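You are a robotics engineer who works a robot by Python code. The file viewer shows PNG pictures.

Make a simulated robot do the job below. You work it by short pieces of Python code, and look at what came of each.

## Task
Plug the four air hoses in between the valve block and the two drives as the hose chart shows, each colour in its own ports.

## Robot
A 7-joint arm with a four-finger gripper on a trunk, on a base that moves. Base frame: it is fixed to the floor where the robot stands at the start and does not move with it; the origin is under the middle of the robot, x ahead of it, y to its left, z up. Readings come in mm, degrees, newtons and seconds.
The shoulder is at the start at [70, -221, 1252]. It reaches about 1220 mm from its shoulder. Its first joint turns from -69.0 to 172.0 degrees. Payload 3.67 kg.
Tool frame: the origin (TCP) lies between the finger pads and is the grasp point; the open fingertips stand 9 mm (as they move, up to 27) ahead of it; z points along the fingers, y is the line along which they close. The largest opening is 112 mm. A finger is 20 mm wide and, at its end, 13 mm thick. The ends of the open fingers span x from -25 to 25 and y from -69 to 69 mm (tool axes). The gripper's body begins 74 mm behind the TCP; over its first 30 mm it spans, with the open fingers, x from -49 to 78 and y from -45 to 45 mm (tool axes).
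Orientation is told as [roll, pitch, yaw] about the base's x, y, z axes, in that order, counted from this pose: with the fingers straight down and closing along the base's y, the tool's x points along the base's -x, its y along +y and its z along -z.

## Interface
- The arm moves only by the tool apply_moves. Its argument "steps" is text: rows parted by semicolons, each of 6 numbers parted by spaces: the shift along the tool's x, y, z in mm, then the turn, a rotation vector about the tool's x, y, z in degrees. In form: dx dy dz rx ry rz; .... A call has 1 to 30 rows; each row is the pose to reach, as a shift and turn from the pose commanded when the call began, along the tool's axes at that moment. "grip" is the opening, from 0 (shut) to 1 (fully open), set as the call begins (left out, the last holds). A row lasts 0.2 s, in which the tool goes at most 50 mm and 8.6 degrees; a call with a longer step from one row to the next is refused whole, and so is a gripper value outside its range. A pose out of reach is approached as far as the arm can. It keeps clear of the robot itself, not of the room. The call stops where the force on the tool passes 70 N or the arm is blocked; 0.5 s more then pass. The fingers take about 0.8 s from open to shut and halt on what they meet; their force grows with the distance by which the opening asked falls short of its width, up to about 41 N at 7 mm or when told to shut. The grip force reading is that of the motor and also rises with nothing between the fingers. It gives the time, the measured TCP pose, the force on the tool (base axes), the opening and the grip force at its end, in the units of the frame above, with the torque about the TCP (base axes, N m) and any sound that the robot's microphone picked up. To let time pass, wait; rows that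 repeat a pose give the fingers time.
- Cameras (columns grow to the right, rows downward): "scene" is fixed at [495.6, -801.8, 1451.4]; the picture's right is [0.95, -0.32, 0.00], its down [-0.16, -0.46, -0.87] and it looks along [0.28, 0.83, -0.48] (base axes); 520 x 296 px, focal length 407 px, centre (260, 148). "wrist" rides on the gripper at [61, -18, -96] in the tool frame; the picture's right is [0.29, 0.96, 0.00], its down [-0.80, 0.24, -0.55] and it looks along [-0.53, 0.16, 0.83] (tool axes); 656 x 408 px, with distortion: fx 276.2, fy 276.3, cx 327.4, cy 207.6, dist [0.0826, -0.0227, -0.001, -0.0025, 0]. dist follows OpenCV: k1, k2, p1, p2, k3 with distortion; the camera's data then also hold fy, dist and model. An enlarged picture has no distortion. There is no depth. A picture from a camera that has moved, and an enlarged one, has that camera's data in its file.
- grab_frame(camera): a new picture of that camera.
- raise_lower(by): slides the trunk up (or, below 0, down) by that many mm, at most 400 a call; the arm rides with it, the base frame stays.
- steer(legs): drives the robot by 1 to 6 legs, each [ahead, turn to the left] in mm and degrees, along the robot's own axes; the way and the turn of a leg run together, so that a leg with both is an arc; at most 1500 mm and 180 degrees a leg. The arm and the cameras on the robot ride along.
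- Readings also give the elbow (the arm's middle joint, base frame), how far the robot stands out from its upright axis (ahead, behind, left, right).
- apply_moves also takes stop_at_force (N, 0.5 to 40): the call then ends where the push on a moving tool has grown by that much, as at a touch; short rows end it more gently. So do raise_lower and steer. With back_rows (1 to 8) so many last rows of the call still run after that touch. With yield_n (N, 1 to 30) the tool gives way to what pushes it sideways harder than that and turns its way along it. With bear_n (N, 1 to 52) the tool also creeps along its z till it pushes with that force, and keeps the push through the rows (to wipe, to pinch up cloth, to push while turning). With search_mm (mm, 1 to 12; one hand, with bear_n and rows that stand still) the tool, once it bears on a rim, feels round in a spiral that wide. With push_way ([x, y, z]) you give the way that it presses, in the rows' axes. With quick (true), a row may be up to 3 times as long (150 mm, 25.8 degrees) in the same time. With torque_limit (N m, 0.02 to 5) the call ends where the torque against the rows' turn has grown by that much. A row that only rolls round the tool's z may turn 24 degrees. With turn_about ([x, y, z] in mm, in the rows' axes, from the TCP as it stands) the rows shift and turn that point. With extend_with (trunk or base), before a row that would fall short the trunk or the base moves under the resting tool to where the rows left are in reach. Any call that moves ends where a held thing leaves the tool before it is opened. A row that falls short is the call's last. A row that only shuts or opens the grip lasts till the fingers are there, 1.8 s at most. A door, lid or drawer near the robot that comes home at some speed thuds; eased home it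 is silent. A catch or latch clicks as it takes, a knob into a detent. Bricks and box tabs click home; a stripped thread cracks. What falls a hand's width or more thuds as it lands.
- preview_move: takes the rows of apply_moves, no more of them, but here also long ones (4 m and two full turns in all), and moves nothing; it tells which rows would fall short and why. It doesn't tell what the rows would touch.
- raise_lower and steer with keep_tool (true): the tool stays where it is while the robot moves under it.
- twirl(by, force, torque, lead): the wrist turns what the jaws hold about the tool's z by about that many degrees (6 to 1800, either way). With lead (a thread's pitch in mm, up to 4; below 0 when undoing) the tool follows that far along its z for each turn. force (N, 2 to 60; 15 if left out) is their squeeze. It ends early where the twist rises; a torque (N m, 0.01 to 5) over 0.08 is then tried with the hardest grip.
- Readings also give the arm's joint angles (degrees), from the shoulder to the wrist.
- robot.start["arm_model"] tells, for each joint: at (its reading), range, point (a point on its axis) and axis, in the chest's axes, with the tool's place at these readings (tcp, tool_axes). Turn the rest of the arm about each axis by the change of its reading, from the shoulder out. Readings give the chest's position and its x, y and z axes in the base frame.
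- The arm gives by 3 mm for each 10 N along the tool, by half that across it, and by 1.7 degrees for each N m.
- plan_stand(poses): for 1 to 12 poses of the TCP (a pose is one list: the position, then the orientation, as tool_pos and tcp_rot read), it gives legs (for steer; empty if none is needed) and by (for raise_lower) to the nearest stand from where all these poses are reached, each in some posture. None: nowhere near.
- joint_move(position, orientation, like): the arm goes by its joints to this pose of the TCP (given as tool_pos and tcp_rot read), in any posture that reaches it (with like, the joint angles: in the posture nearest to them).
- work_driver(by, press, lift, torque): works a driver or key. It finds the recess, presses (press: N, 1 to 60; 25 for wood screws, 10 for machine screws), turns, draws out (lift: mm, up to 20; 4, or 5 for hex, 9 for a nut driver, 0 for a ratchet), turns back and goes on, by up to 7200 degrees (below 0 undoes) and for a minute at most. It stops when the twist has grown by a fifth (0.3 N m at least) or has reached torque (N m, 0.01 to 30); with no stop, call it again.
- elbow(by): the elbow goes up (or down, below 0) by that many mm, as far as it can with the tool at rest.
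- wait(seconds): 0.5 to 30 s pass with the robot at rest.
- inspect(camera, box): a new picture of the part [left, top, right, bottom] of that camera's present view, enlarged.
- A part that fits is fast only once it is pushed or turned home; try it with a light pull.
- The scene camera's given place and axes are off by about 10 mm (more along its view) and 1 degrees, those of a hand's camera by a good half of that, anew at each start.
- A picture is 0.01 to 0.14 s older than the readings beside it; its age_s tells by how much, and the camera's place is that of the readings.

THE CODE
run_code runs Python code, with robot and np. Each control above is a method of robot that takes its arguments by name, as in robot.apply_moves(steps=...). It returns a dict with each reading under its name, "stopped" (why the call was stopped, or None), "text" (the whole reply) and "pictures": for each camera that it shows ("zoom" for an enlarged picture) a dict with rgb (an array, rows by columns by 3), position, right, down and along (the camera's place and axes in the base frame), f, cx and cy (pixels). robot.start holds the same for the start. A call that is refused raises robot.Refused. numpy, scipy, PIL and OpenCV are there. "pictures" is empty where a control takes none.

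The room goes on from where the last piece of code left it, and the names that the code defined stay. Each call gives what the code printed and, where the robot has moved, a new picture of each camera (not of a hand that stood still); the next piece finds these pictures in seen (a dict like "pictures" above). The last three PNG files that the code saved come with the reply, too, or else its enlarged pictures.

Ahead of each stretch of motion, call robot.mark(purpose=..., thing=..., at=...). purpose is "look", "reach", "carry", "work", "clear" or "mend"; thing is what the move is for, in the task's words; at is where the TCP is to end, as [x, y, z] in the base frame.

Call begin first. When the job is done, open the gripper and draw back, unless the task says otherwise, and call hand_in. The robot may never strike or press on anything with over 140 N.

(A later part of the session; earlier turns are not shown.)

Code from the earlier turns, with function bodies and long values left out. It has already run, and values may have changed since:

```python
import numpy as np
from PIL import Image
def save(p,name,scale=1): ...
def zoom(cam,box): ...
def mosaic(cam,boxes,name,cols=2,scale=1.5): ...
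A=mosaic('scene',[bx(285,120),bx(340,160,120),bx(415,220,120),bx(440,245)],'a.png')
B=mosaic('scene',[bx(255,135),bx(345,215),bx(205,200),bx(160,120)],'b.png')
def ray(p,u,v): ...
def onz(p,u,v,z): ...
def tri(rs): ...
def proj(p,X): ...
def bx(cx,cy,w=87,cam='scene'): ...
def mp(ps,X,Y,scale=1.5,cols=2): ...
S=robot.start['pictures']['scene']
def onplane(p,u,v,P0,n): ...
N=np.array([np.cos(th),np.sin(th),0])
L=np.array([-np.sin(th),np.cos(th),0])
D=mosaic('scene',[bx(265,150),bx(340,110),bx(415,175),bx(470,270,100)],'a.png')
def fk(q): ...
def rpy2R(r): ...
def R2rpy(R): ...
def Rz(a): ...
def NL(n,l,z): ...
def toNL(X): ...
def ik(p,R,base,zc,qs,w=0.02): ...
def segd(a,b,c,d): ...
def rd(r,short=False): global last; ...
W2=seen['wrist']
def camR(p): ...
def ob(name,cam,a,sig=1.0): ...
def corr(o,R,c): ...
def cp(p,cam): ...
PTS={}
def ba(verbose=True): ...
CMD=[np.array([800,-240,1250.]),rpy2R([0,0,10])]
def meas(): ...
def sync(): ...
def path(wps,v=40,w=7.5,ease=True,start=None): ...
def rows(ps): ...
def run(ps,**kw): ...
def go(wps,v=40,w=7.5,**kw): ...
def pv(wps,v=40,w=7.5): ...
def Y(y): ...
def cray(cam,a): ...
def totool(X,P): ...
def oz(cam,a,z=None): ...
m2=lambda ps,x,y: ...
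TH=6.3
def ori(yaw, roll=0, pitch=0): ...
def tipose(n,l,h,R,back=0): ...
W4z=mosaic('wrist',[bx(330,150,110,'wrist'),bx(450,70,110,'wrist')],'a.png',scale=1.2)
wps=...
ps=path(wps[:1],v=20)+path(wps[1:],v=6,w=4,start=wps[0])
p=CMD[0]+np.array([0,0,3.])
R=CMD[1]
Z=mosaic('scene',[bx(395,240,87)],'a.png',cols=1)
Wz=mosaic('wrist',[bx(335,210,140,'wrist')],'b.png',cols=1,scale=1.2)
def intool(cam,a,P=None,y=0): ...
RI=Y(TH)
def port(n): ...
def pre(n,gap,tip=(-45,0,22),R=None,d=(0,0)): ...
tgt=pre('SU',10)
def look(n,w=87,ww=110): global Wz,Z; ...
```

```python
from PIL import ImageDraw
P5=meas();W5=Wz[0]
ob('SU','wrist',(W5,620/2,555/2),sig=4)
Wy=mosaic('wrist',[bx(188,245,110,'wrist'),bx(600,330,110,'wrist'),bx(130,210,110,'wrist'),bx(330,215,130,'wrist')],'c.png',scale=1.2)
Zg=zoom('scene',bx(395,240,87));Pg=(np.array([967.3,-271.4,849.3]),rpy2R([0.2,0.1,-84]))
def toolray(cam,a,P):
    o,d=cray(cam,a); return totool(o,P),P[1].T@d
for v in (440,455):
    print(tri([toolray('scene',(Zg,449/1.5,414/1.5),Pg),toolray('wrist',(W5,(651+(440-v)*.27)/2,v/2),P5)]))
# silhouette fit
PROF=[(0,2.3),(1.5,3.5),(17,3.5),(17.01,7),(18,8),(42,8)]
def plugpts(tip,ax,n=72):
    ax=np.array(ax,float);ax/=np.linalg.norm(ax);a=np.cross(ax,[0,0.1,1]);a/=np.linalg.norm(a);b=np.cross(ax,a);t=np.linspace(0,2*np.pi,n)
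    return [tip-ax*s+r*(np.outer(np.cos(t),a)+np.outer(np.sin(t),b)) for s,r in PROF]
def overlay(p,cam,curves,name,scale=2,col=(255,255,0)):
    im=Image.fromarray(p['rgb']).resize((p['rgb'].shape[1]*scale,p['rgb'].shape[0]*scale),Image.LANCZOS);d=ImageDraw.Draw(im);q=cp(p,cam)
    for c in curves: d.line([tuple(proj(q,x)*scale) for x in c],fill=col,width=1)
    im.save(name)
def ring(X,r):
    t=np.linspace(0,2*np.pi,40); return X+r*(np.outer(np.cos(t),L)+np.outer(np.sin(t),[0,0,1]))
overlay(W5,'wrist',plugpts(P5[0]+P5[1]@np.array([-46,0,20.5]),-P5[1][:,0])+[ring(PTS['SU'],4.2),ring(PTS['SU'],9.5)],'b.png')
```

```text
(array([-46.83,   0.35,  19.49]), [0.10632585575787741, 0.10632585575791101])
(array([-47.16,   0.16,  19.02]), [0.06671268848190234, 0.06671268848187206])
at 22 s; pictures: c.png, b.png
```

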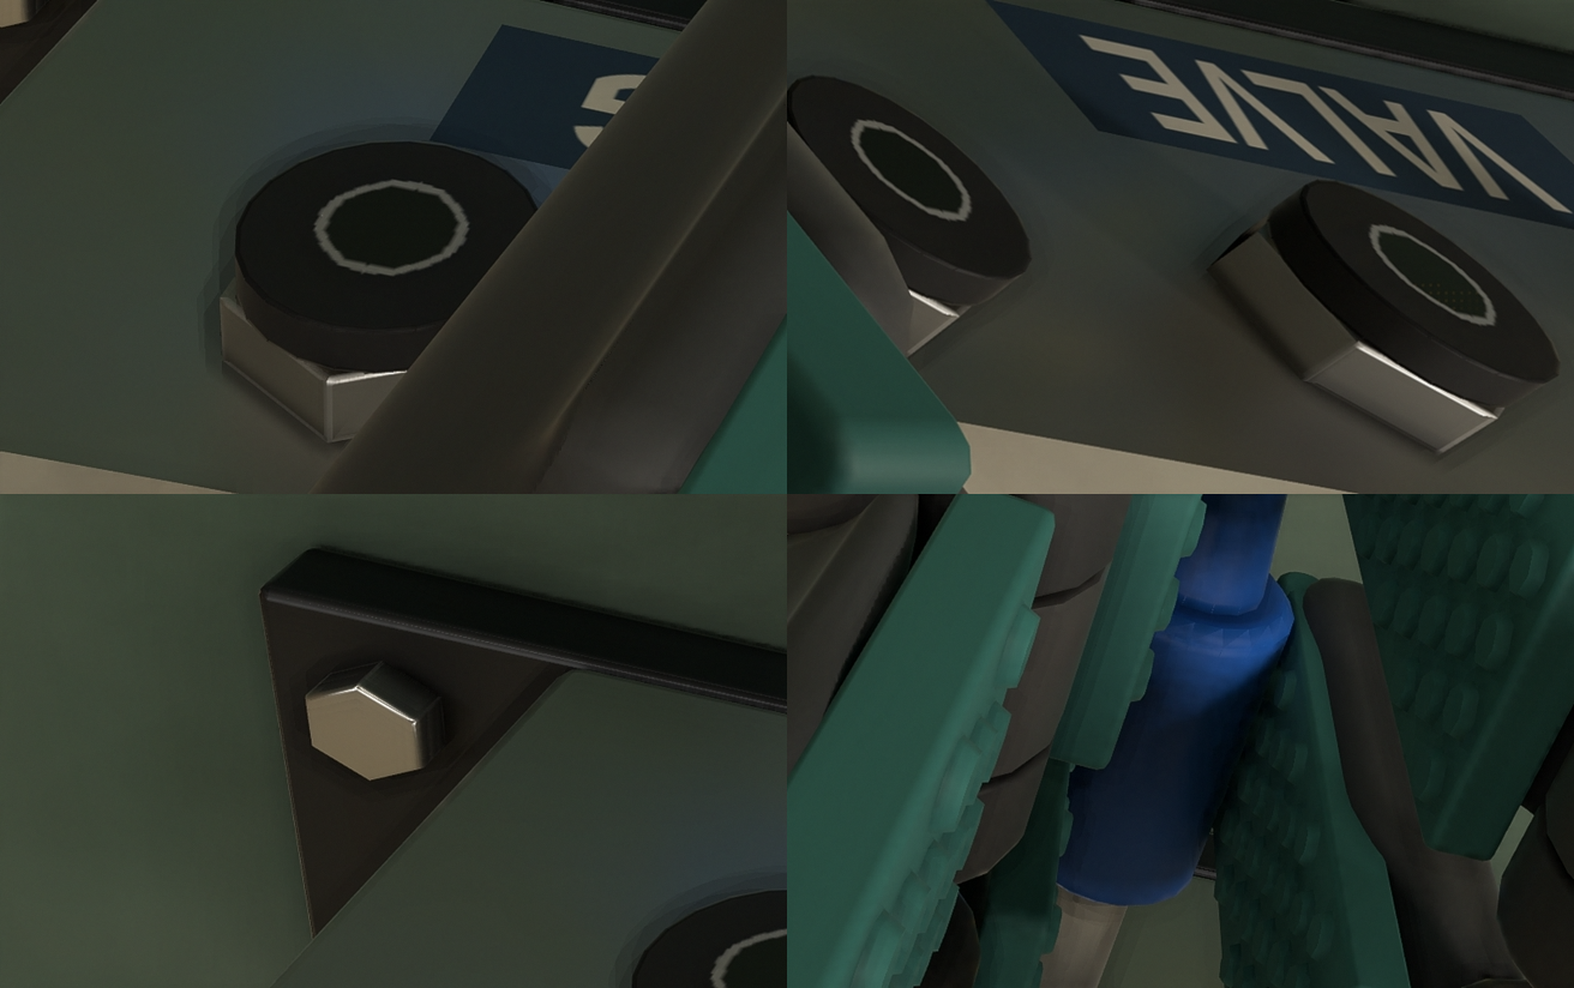

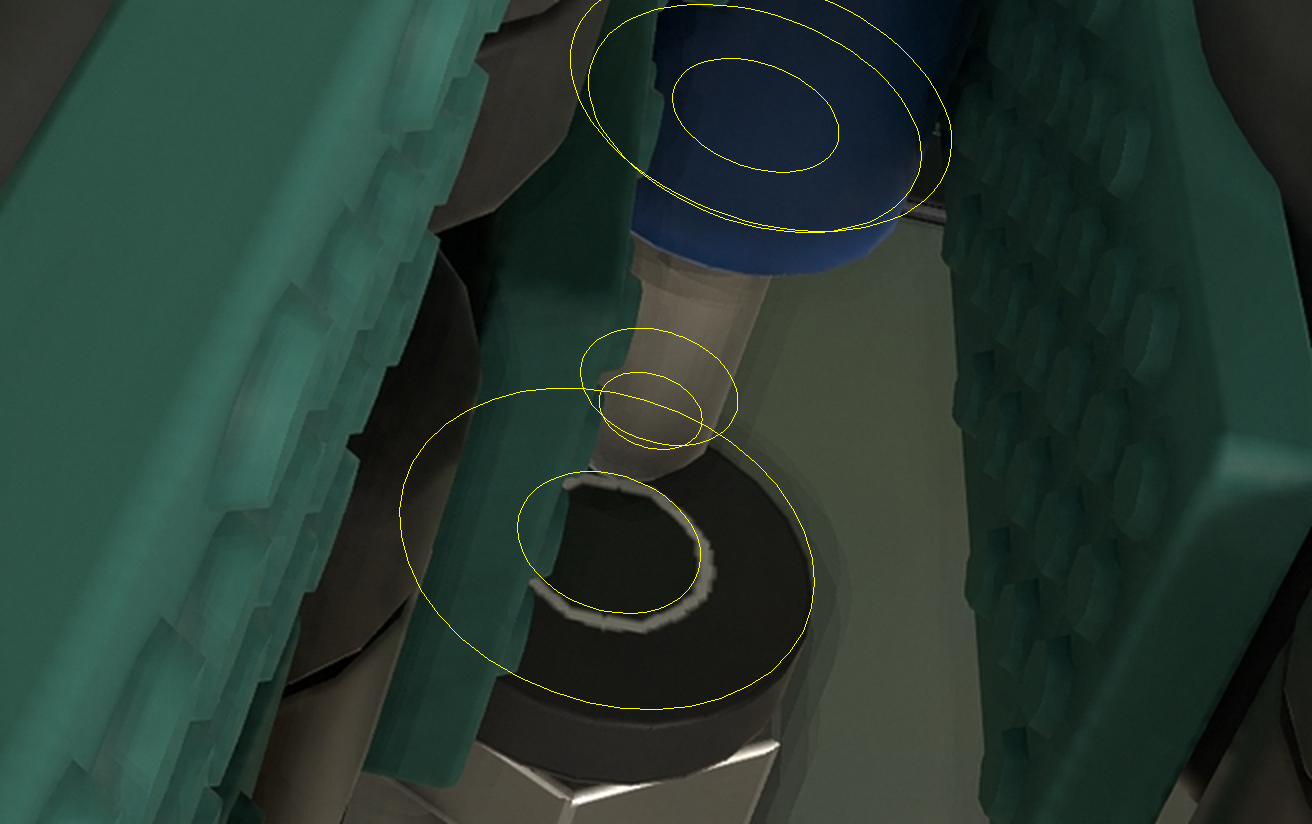

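```python
for n,x,y in [('SD',392,227),('V4',911,170),('V3',1432,275),('sFR',364,733)]: ob(n,'wrist',m2(Wy,x,y),sig=4)
ob('SU','scene',(Z[0],829/3,429/3),sig=.5);ob('SD','scene',(Z[0],1176/3,721/3),sig=.5)
ob('t1','scene',(Zg,449/1.5,414/1.5))
ba(False)
for n in ['SD','SU','V4','V3','V2','V1','bTip','yTip','sFR','sgnB']: print(n,port(n))
tip=tri([toolray('scene',(Zg,449/1.5,414/1.5),Pg),toolray('wrist',(W5,650/2,443/2),P5)]);print(tip)
print('tip now',toNL(P5[0]+P5[1]@tip[0]))
```

```text
cal {'scene': array([-9.7 ,  1.4 ,  5.09, -0.91,  0.75, -0.43]), 'wrist': array([-3.03, -0.77, 13.53, -0.31, -0.34,  0.14])} sd [1.23 1.38 1.23 0.08 0.07 0.06 0.31 0.42 0.63 0.04 0.04 0.08] rms 0.5062465722181145
SD [ 975.32 -387.2   869.81]
SU [ 974.99 -327.02  869.54]
V4 [ 973.96 -173.43  869.79]
V3 [ 973.74 -119.56  869.72]
V2 [973.7  -65.09 868.84]
V1 [973.31 -11.54 868.87]
bTip [ 947.9  -420.88  825.98]
yTip [ 904.06 -287.45  824.92]
sFR [ 996.02 -437.1   831.22]
sgnB [874.44 -14.35 819.06]
(array([-46.79,   0.32,  19.33]), [0.28616867809945173, 0.28616867809944735])
tip now [ 967.49 -327.04  870.71]
at 22 s; pictures: none, as the robot has not moved
```

```python
def insert(n,tip,force=22,over=3.5,R=None):
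    m=meas(); R=CMD[1] if R is None else R
    now=m[0]+m[1]@np.array(tip); e=toNL(PTS[n]-now); print('to port',e)
    p1=CMD[0]+NL(min(3,e[0]-3),e[1],e[2])
    ps=[(p1,R)]
    left=e[0]-min(3,e[0]-3)+16.3+over
    k=int(np.ceil(left/4))
    ps+=[(p1+N*left*(i+1)/k,R) for i in range(k)]
    r=run(ps,stop_at_force=force)
    m=meas(); print('tip rel port',toNL(m[0]+m[1]@np.array(tip)-PTS[n]))
    return r
TIP=tip[0]
robot.mark(purpose='work',thing='blue hose',at=list(pre('SU',-16,TIP)[0]))
r=insert('SU',TIP)
look('SU')
```

```text
to port [ 7.5   0.02 -1.17]
t 24.6 pos [973.2, -219.7, 889.8] NL [ 943.2 -325.2  889.8] rot [0.1, 0.8, 6.6] F [-11.5, -1.1, -1.5] M [-0.01, 0.24, 0.01] w 14.7 gf 40.9 stop None
   q [113.4, 28.1, -11.4, 85.4, -0.4, -26.0, -11.5] elbow [743.9, -198.2, 1528.7]
    ["joints allow a turn about the tool's z of: [230.0, -200.0]", 'heard: snap']
   err NL [-3.8  2.  -0.7] rot [0.01 0.81 0.3 ]
tip rel port [14.74  2.45  0.28]
port predicted: scene [829.56 426.9 ] wrist [600.84 564.99]
at 25 s; pictures: scene, wrist, a.png, b.png
```

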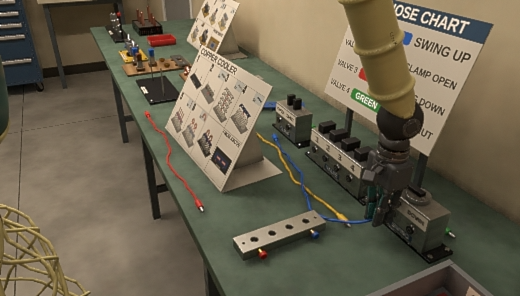

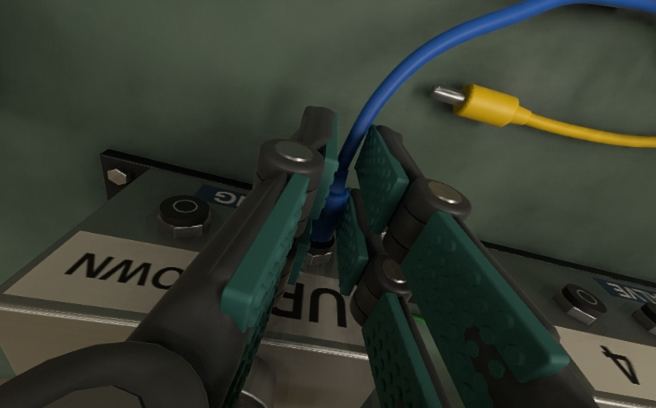

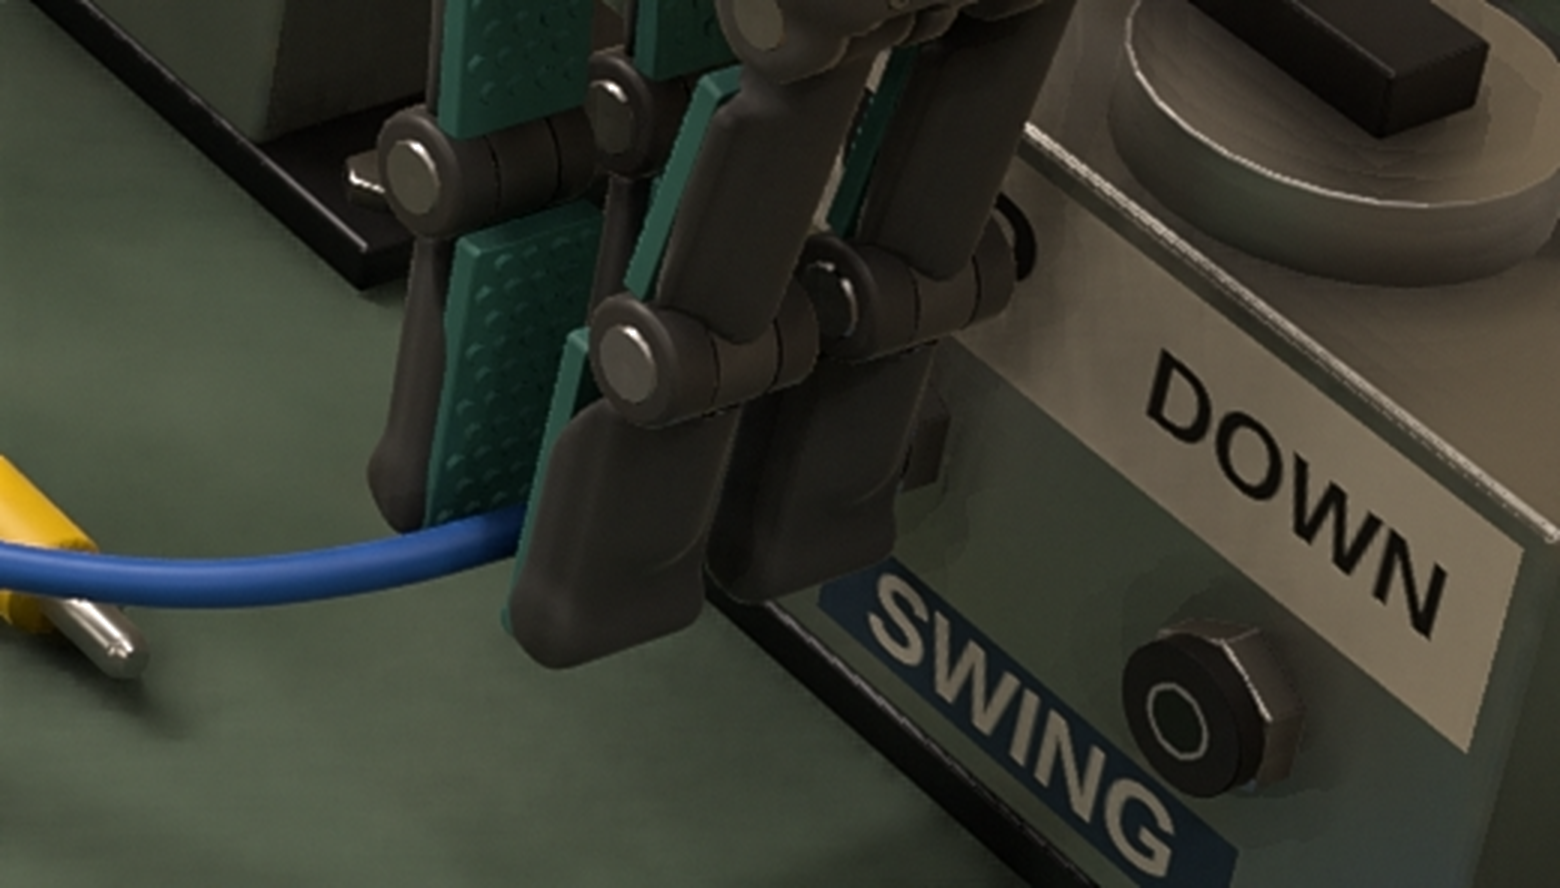

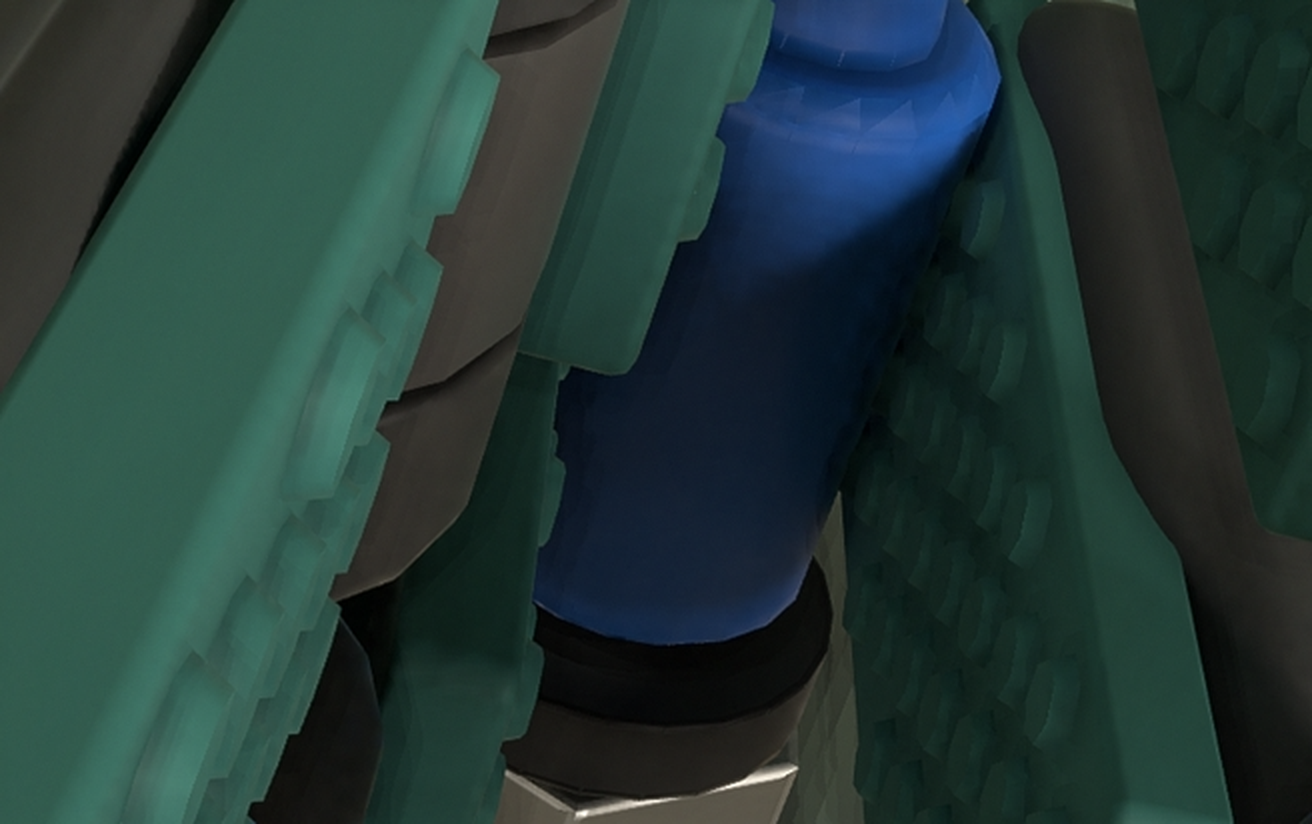

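```python
def pull(n,tip,d=6.2):
    p=CMD[0]-N*d;R=CMD[1]
    r=run([(CMD[0]-N*d*.6,R),(p,R),(p,R)])
    m=meas(); print('tip rel port',toNL(m[0]+m[1]@np.array(tip)-PTS[n]),'F',toNL(r['ft_force']))
    return r
r=pull('SU',TIP)
Z=mosaic('scene',[bx(330,190,200),bx(285,150,110)],'a.png')
Wz=mosaic('wrist',[bx(325,235,110,'wrist')],'b.png',cols=1,scale=1.2)
```

```text
t 25.2 pos [973.1, -219.7, 889.3] NL [ 943.1 -325.2  889.3] rot [0.1, 0.2, 6.3] F [3.5, 0.1, -1.8] M [0.0, 0.02, -0.02] w 14.7 gf 40.3 stop None
   q [113.7, 28.1, -11.5, 86.1, -0.4, -24.8, -11.5] elbow [741.4, -196.4, 1534.0]
    ["joints allow a turn about the tool's z of: [230.0, -200.0]"]
   err NL [ 2.3  2.  -1.2] rot [ 0.08  0.21 -0.  ]
tip rel port [14.85  2.22  0.27] F [ 3.49 -0.28 -1.8 ]
at 25 s; pictures: scene, wrist, a.png, b.png
```

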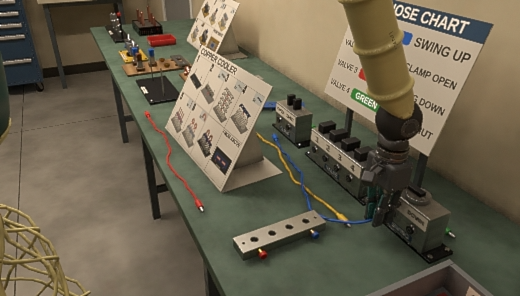

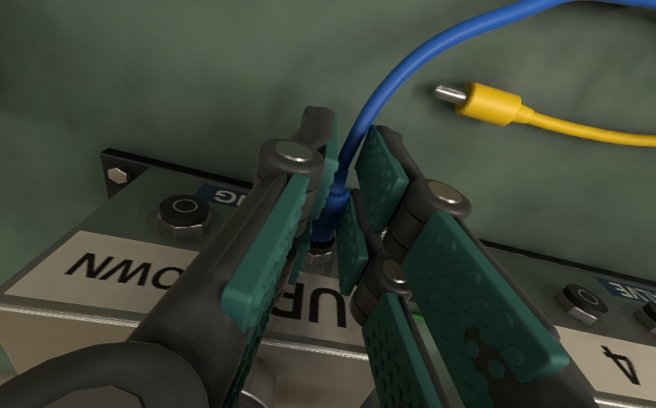

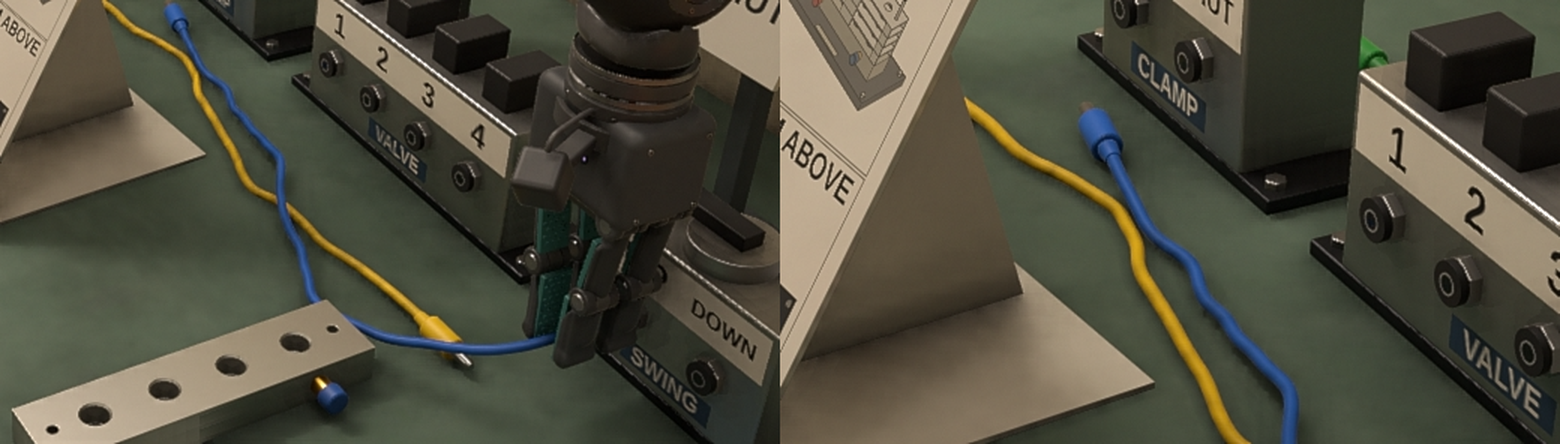

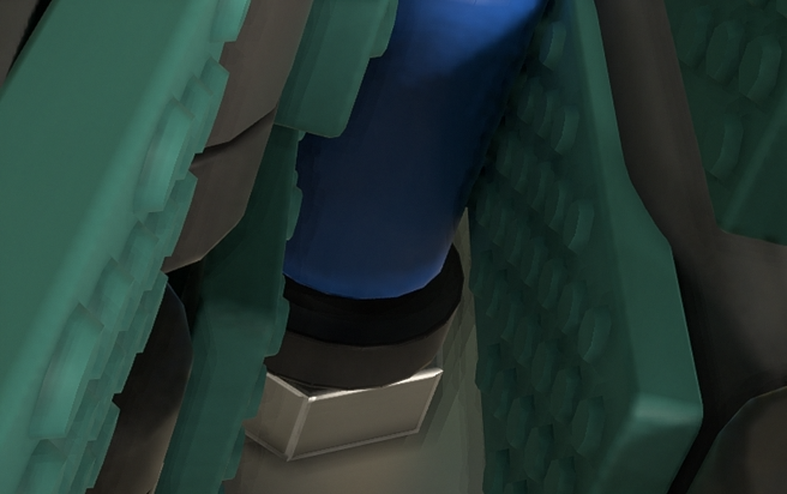

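```python
ZT=819.8;ZP=827
Z=mosaic('scene',[bx(272,140,87)],'a.png',cols=1,scale=3)
def onL(cam,a,l):
    o,d=cray(cam,a); return toNL(o+d*((l-o@L)/(d@L)))
print('support',toNL(oz('scene',mp(D,383,312),822)),'sign BR',toNL(oz('scene',mp(B,540,600),822)))
sl=toNL(oz('scene',mp(D,383,312),822))[1]
print('support upper',onL('scene',mp(D,298,30),sl-8),'chart TR',onL('scene',(S,1478/3,73/3),-301))
for n,a,l in [('swing arm',mp(D,490,822),-372),('swing back top',mp(A,623,617),-421),('sol4',mp(A,1303,182),-186),('sol4 back',mp(A,1394,158),-186),('jaw',mp(A,480,47),150),('jaw back',mp(A,542,33),150)]: print(n,onL('scene',a,l))
print('bin',toNL(oz('wrist',(W2,391/2,300/2),900)),tri([cray('wrist',(W2,391/2,301/2)),cray('scene',mp(D,1007,603))]))
def boxpts(lo,hi,s=8):
    g=np.stack(np.meshgrid(*[np.linspace(a,b,max(2,int((b-a)/s)+1)) for a,b in zip(lo,hi)],indexing='ij'),-1).reshape(-1,3)
    return g[((g==np.array(lo))|(g==np.array(hi))).any(1)]
def quad(a,b,c,s=6):
    a,b,c=map(lambda x:np.array(x,float),(a,b,c))
    u=np.linspace(0,1,int(np.linalg.norm(b-a)/s)+2);v=np.linspace(0,1,int(np.linalg.norm(c-a)/s)+2)
    return (a+u[:,None,None]*(b-a)+v[None,:,None]*(c-a)).reshape(-1,3)
```

```text
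support [855.22  64.5  822.  ] sign BR [684.46 -34.43 822.  ]
support upper [819.94  56.5  937.  ] chart TR [1174.18 -301.   1263.26]
swing arm [1017.47 -372.    945.73]
swing back top [1044.24 -421.    919.28]
sol4 [ 990.55 -186.    945.79]
sol4 back [1033.4  -186.    945.91]
jaw [1000.13  150.    952.32]
jaw back [1024.75  150.    953.28]
bin [ 959.72 -489.76  900.  ] (array([1017.66, -385.32,  885.44]), [0.45309118473911175, 0.45309118473921745])
at 25 s; pictures: a.png
```

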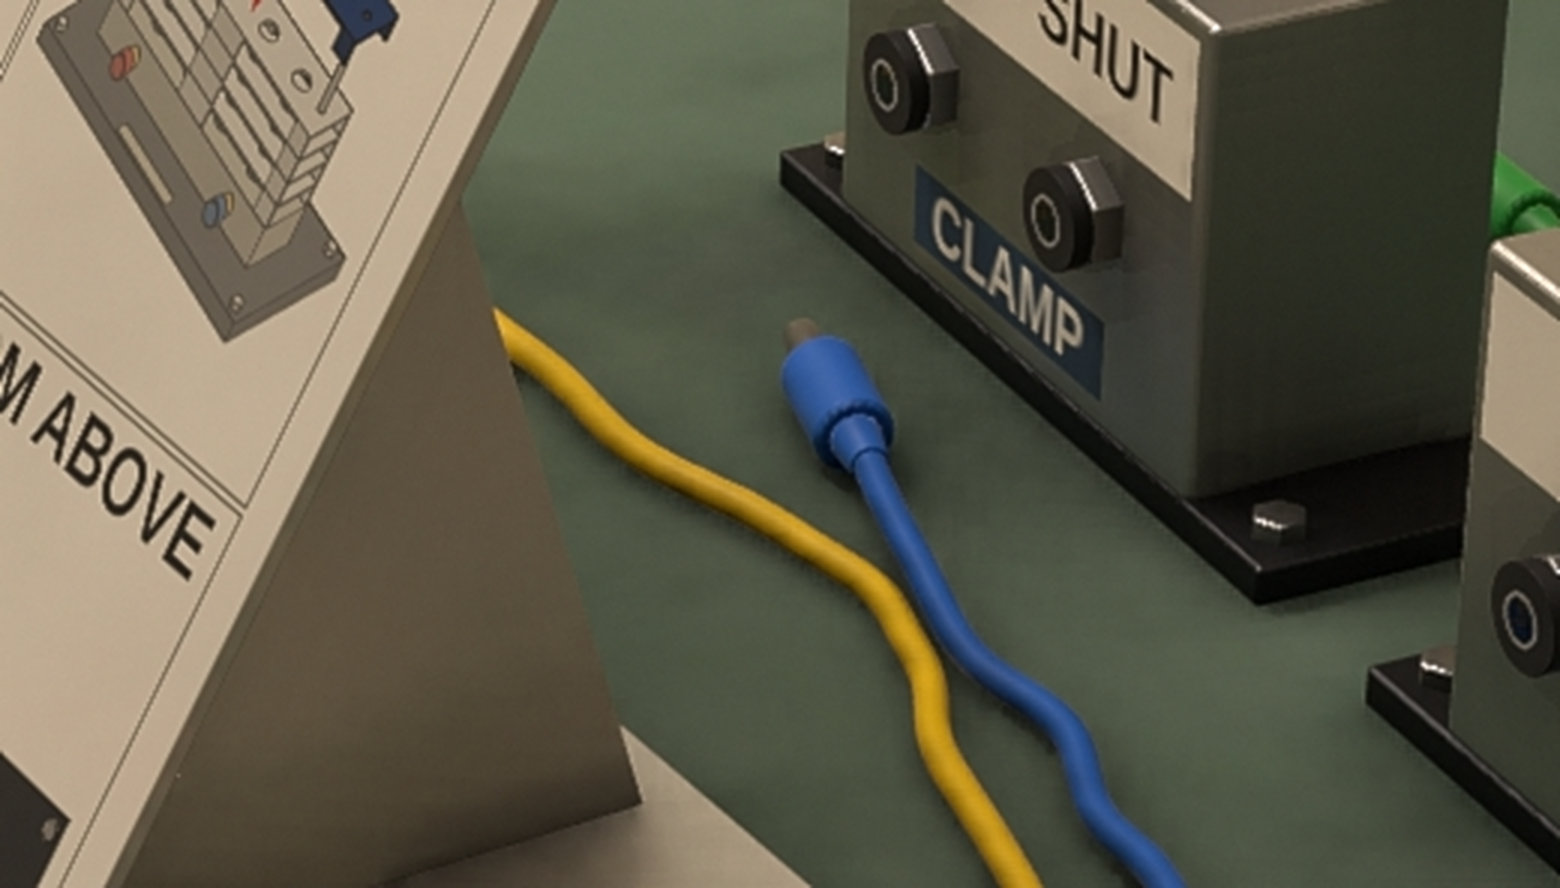

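```python
from scipy.spatial import cKDTree
m3=lambda ps,x,y:mp(ps,x,y,scale=3,cols=1)
for a in [(801,331),(818,372),(853,433),(868,458)]: print(toNL(oz('scene',m3(Z,*a))))
print('yellow',[toNL(oz('scene',m3(Z,*a),823)).round(0) for a in [(500,325),(640,455),(865,575),(930,700)]])
ENV={'sign':np.vstack([quad((685,-34,822),(642,382,823),(835,-18,1083)),quad((856,64,822),(830,315,822),(795,58,1015)),quad((856,64,822),(795,58,1015),(790,58,822))]),
 'chart':quad((1086,-301,978),(1081.5,117,978),(1174,-301,1263)),
 'blocks':np.vstack([boxpts((987,-422,820),(1045,-292,919),5),boxpts((986,-204,820),(1044,24,917),5),boxpts((985,107,820),(1043,239,917),5),boxpts((992,-187,917),(1034,5,946),5),boxpts((1000,148,917),(1025,200,953),5),boxpts((995,-378,919),(1038,-300,946),5)]),
 'ports':np.vstack([boxpts((974,l-11,859),(987,l+11,881),4) for l in(-387,-327,-173.5,-119.5,-65,-11.5,141,201)]),
 'bin':boxpts((650,-800,820),(970,-494,887),8),'bar':boxpts((638,-275,820),(850,-215,843),6)}
TREE={k:cKDTree(v) for k,v in ENV.items()}
HB=np.vstack([boxpts((-27,-45,-150),(30,45,-74),9),boxpts((-49,-24,-140),(-27,24,-85),9),boxpts((30,-36,-122),(84,-4,-82),8)])
def fing(w):
    h=w/2
    return np.vstack([boxpts((-25,s*h if s>0 else s*(h+13),-20),(25,s*(h+13) if s>0 else s*h,27),6) for s in(1,-1)]+[boxpts((-25,s*h if s>0 else s*(h+23),-74),(25,s*(h+23) if s>0 else s*h,-12),6) for s in(1,-1)])
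MNL=np.array([N,L,[0,0,1]])
def clear(ps,w=28,show=False):
    q=np.array(last['joint angles'],float);bs=last['robot x, y, heading'];zc=last['chest position'][2]
    best={}
    F=fing(w)
    for i,(p,R) in enumerate(ps):
        q,e,pts=ik(p,R,bs,zc,q)
        t=np.linspace(0,1,25)[:,None]
        parts={'fing':(p+F@R.T,0),'body':(p+HB@R.T,0),'neck':(p-R[:,2]*np.linspace(150,200,6)[:,None],42),'ball':((p-R[:,2]*221)[None],53),'fore':(pts[5]+(pts[3]-pts[5])*(0.12+0.88*t),58)}
        for a,(X,rad) in parts.items():
            for k,T in TREE.items():
                d=T.query(X@MNL.T)[0].min()-rad
                if d<best.get((a,k),(1e9,))[0]: best[(a,k)]=(round(float(d)),i)
        if show or e>1: print(i,q.round(0),round(e,1))
    print('n',len(ps),{k:v for k,v in sorted(best.items(),key=lambda kv:kv[1]) if v[0]<45},'q end',q.round(0))
ZG=848.3
def grasp_pose(front,ang,z=ZG,roll=0):
    # front: NL of the plug body's front face; ang: direction of the pin in the NL frame, degrees from +N
    R=ori(TH+ang,roll)
    c=NL(front[0],front[1],z-20.8)
    return (c-R@np.array([-29,0,20.8]),R)
g=grasp_pose((925,148),80);print(toNL(g[0]))
wps=[(CMD[0]+NL(-12,0,35),CMD[1]),(NL(922,-250,935),Y(TH+35)),(NL(922,-90,935),Y(TH+75)),(g[0]+[0,0,60],g[1])]
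clear(path(wps+[g]))
```

```text
[950.4  192.45 827.  ]
[945.97 177.13 827.  ]
[941.12 154.2  827.  ]
[939.28 144.95 827.  ]
yellow [array([905., 224., 823.]), array([906., 169., 823.]), array([923., 114., 823.]), array([913.,  73., 823.])]
[919.96 119.44 848.3 ]
n 19 {('fing', 'ports'): (13, 17), ('body', 'blocks'): (17, 18), ('fore', 'sign'): (23, 18), ('fing', 'blocks'): (24, 16), ('body', 'sign'): (37, 13), ('fing', 'sign'): (37, 18), ('body', 'ports'): (42, 18)} q end [105.   2.  10.  79. -23. -28. -41.]
at 25 s; pictures: none, as the robot has not moved
```

```python
def gpose(front,ang,roll=0,pitch=0,side=0,clr=0.8,w=26,out=4.0):
    # pitch>0: wrist leans to the pin's side. side: shift along the tool's y. clr: lowest fingertip corner over the bench
    R=ori(TH+ang,roll,pitch); Rf=Y(TH+ang)
    cs=np.array([[x,y,27.] for x in(-25,25) for y in(-w/2-11,w/2+11)])
    z=ZT+clr-(cs@R.T)[:,2].min()
    f=NL(front[0],front[1],ZP)+Rf[:,1]*side
    # the TCP such that the tool line (x=-25-out,y=0) passes through f at height z
    a=R@np.array([-25-out,0,0]); s=(f[2]-z-a[2])/R[2,2]
    return (f-a-R[:,2]*s,R)
def back(g,d): return (g[0]-g[1][:,2]*d,g[1])
t=gpose((946,177),78,roll=8,pitch=10); print(toNL(t[1][:,2]),toNL(t[1][:,1]))
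g1=gpose((946,177),78,roll=8,pitch=10,side=1.5,clr=2); g2=gpose((946,177),78,0,10,side=6)
hov=back(g1,55)
wps=[(CMD[0]+NL(-8,0,35),CMD[1]),(NL(922,-250,935),Y(TH+35)),(NL(922,-90,935),Y(TH+72)),hov]
clear(path(wps)+path([g1,g2],v=10,start=hov),w=26)
print(toNL(g1[0]),toNL(g2[0]),totool(NL(946,177,ZP),g2))
pv(wps+[g1,g2])
```

```text
[ 0.1  -0.2  -0.98] [-0.97  0.21 -0.14]
n 27 {('fing', 'ports'): (3, 26), ('body', 'blocks'): (3, 26), ('fing', 'blocks'): (8, 26), ('fore', 'sign'): (21, 24), ('body', 'sign'): (34, 13), ('neck', 'blocks'): (34, 26), ('body', 'ports'): (39, 26), ('neck', 'sign'): (43, 12)} q end [102.  -5.   7.  69. -20. -41. -36.]
[935.52 154.36 855.77] [934.91 153.67 851.53] [-29.   -6.   19.8]
21 every row is in reach
at 25 s; pictures: scene, wrist
```

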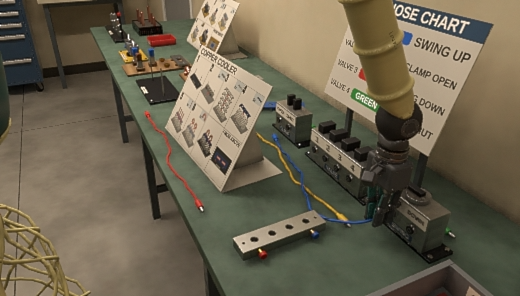

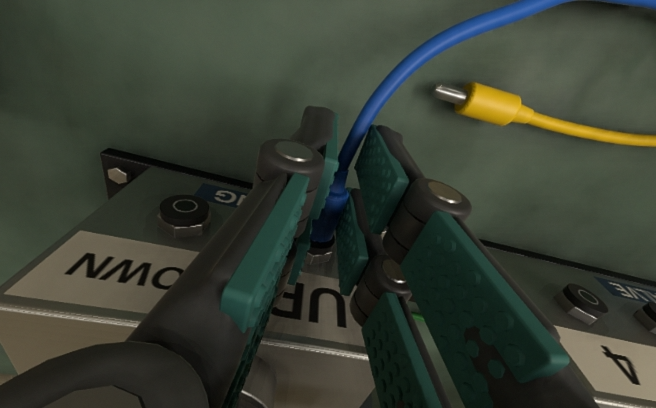

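```python
g2=gpose((946,177),78,3,10,side=6,clr=0.5)
clear([g1,g2],w=26)
robot.mark(purpose='reach',thing='blue hose',at=list(g2[0]))
r=run([(CMD[0]+N*2,CMD[1])]+path(wps,v=42,w=8),grip=26/112)
W6=seen_w=r['pictures']['wrist'];P6=meas()
u=proj(cp(W6,'wrist'),NL(944,170,ZP));u2=proj(cp(W6,'wrist'),NL(972,141,869));print(u,u2)
W6z=mosaic('wrist',[bx(*u,130,'wrist'),bx(*u2,130,'wrist')],'b.png',scale=1.2)
Z=mosaic('scene',[bx(285,110,200),bx(380,205,110)],'a.png')
```

```text
n 2 {('fing', 'ports'): (5, 0), ('body', 'blocks'): (7, 1), ('fing', 'blocks'): (10, 0), ('fore', 'sign'): (21, 0), ('neck', 'blocks'): (41, 1), ('body', 'ports'): (42, 1)} q end [103.  -8.   3.  71. -19. -37. -35.]
t 29.5 pos [908.0, 267.2, 910.5] NL [931.8 165.9 910.5] rot [-8.2, 9.9, 83.0] F [-0.7, 0.3, 0.6] M [0.05, 0.01, -0.02] w 26.1 gf 0.1 stop None
   q [109.3, -11.5, 2.1, 77.2, -20.0, -34.2, -30.5] elbow [644.5, 153.1, 1516.1]
    ["joints allow a turn about the tool's z of: [220.0, -170.0]"]
   err NL [1.7 0.7 1.1] rot [-0.01 -0.08  0.12]
Traceback (most recent call last):
  File "code32", line 6, in <module>
    W6=seen_w=r['pictures']['wrist'];P6=meas()
              ~~~~~~~~~~~~~^^^^^^^^^
KeyError: 'wrist'
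at 29 s; pictures: scene, wrist
```

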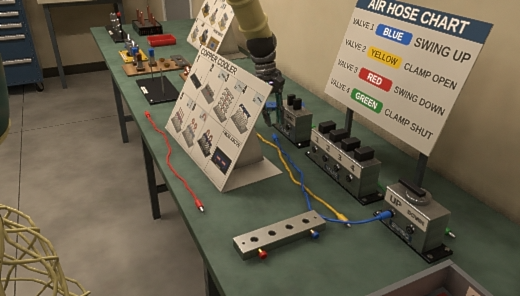

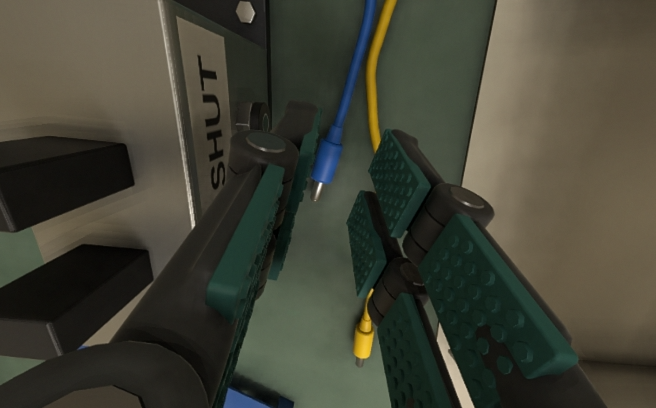

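```python
W6=seen['wrist'];P6=meas()
W6z=mosaic('wrist',[bx(325,165,140,'wrist'),bx(255,110,110,'wrist'),bx(365,335,110,'wrist'),bx(250,35,110,'wrist')],'b.png',scale=1.2)
Z=mosaic('scene',[bx(270,70,160),bx(380,215,87)],'a.png')
```

```text
at 29 s; pictures: b.png, a.png
```

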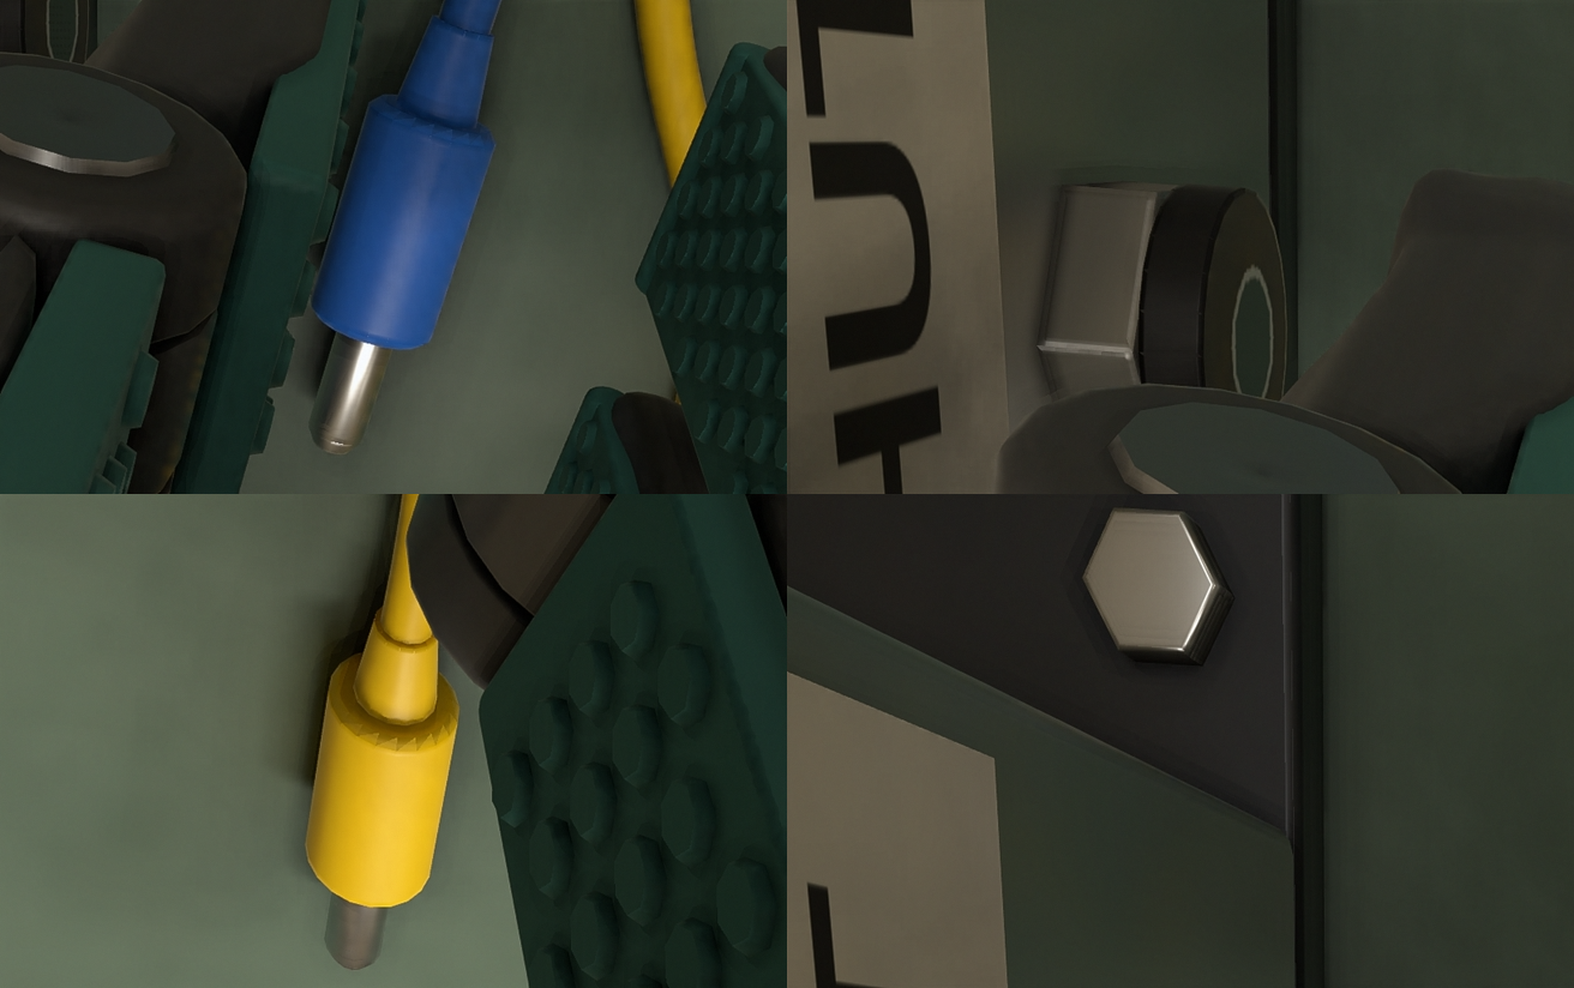

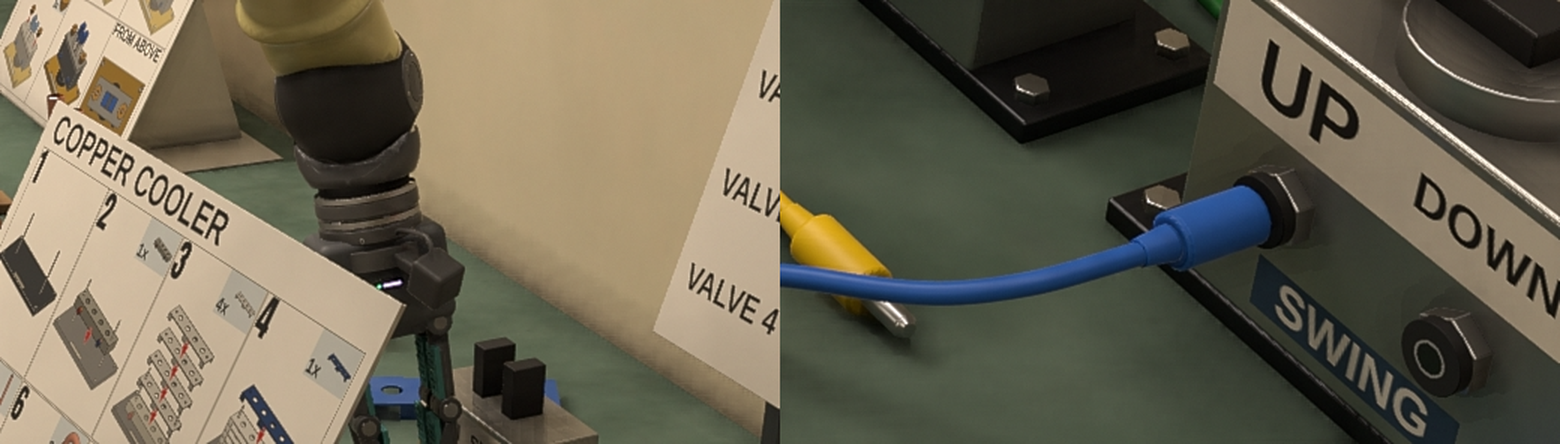

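```python
ob('CS','wrist',m2(W6z,1253,337),sig=5);ob('cFR','wrist',m2(W6z,1148,579),sig=4);ba(False)
for n in ['CS','cFR','V1','V2']: print(n,port(n))
for n,a in [('bf',(373,315)),('br',(431,122)),('bt',(335,440)),('yf',(368,860)),('yr',(394,694)),('yt',(354,950)),('yhose',(665,80)),('yhose',(680,400))]: print(n,toNL(oz('wrist',m2(W6z,*a))))
print(toNL(tri([cray('wrist',m2(W6z,335,440)),cray('scene',(zoom('scene',bx(272,140,87)),801/3,331/3))])[0]))
print('support edge',toNL(oz('wrist',(W6,496,2),820)),toNL(oz('wrist',(W6,463,185),820)),toNL(oz('wrist',(W6,447,350),820)),'blue part',toNL(oz('wrist',(W6,293,402),828)),toNL(oz('wrist',(W6,235,375),828)))
```

```text
cal {'scene': array([-9.65,  1.54,  4.97, -0.9 ,  0.75, -0.43]), 'wrist': array([-3.04, -0.79, 13.52, -0.31, -0.34,  0.15])} sd [1.12 1.3  1.15 0.08 0.06 0.06 0.31 0.41 0.63 0.04 0.04 0.06] rms 0.5046450724180032
CS [971.68 142.49 868.56]
cFR [992.52  92.67 829.83]
V1 [973.35 -11.51 868.88]
V2 [973.73 -65.06 868.84]
bf [946.96 178.27 827.  ]
br [942.   155.37 827.  ]
bt [950.51 194.4  827.  ]
yf [902.54 326.58 827.  ]
yr [902.76 300.7  827.  ]
yt [902.41 341.57 827.  ]
yhose [916.85 148.55 827.  ]
yhose [910.03 184.89 827.  ]
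[950.97 194.54 826.03]
support edge [864.33  79.92 820.  ] [854.1  176.28 820.  ] [832.06 318.79 820.  ] blue part [958.07 397.58 828.  ] [1012.39  372.24  828.  ]
at 29 s; pictures: 115_zoom.png
```

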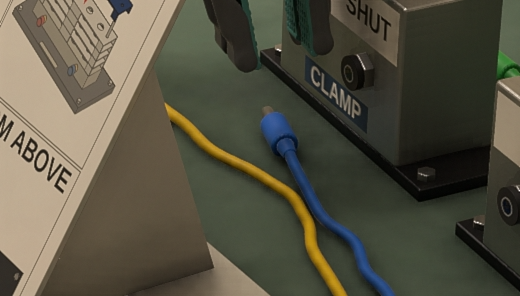

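```python
def err(): return meas()[0]-CMD[0]
e=err()*np.array([1,1,.5])
g1=gpose((947,178.5),78,roll=8,pitch=10,side=2,clr=2.5); g2=gpose((947,178.5),78,3,10,side=6.5,clr=0.8)
g1=(g1[0]-e,g1[1]);g2=(g2[0]-e,g2[1])
r=run(path([g1],v=20)+path([g2],v=4,w=3,start=g1))
if abs(r['ft_force'][2])<6 and not r['stopped']:
    r=run([tuple(CMD)]*2,grip=0)
Pg=meas()
Z=mosaic('scene',[bx(275,125,87)],'a.png',cols=1,scale=3)
Wz=mosaic('wrist',[bx(330,215,130,'wrist')],'b.png',cols=1,scale=2)
```

```text
t 31.4 pos [910.4, 257.8, 852.2] NL [933.2 156.3 852.2] rot [-3.1, 9.9, 83.8] F [0.8, -0.7, 2.3] M [-0.04, 0.0, 0.06] w 26.1 gf 0.1 stop None
   q [102.9, -7.9, 4.0, 71.3, -19.7, -37.1, -34.3] elbow [679.1, 129.1, 1458.6]
    ["joints allow a turn about the tool's z of: [230.0, -160.0]"]
   err NL [0.8 1.2 0. ] rot [ 0.08 -0.06  0.04]
t 33.0 pos [910.5, 257.0, 851.6] NL [933.2 155.5 851.6] rot [-3.1, 9.8, 83.9] F [0.8, 0.4, 1.5] M [0.0, 0.02, 0.02] w 14.6 gf 41.2 stop None
   q [103.0, -7.9, 4.0, 71.5, -19.8, -36.9, -34.3] elbow [674.4, 129.4, 1460.6]
    ['mean force: [0.14, -0.03, 0.92]', "joints allow a turn about the tool's z of: [230.0, -160.0]"]
   err NL [ 0.8  0.4 -0.6] rot [ 0.18 -0.07  0.14]
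at 33 s; pictures: scene, wrist, a.png, b.png
```

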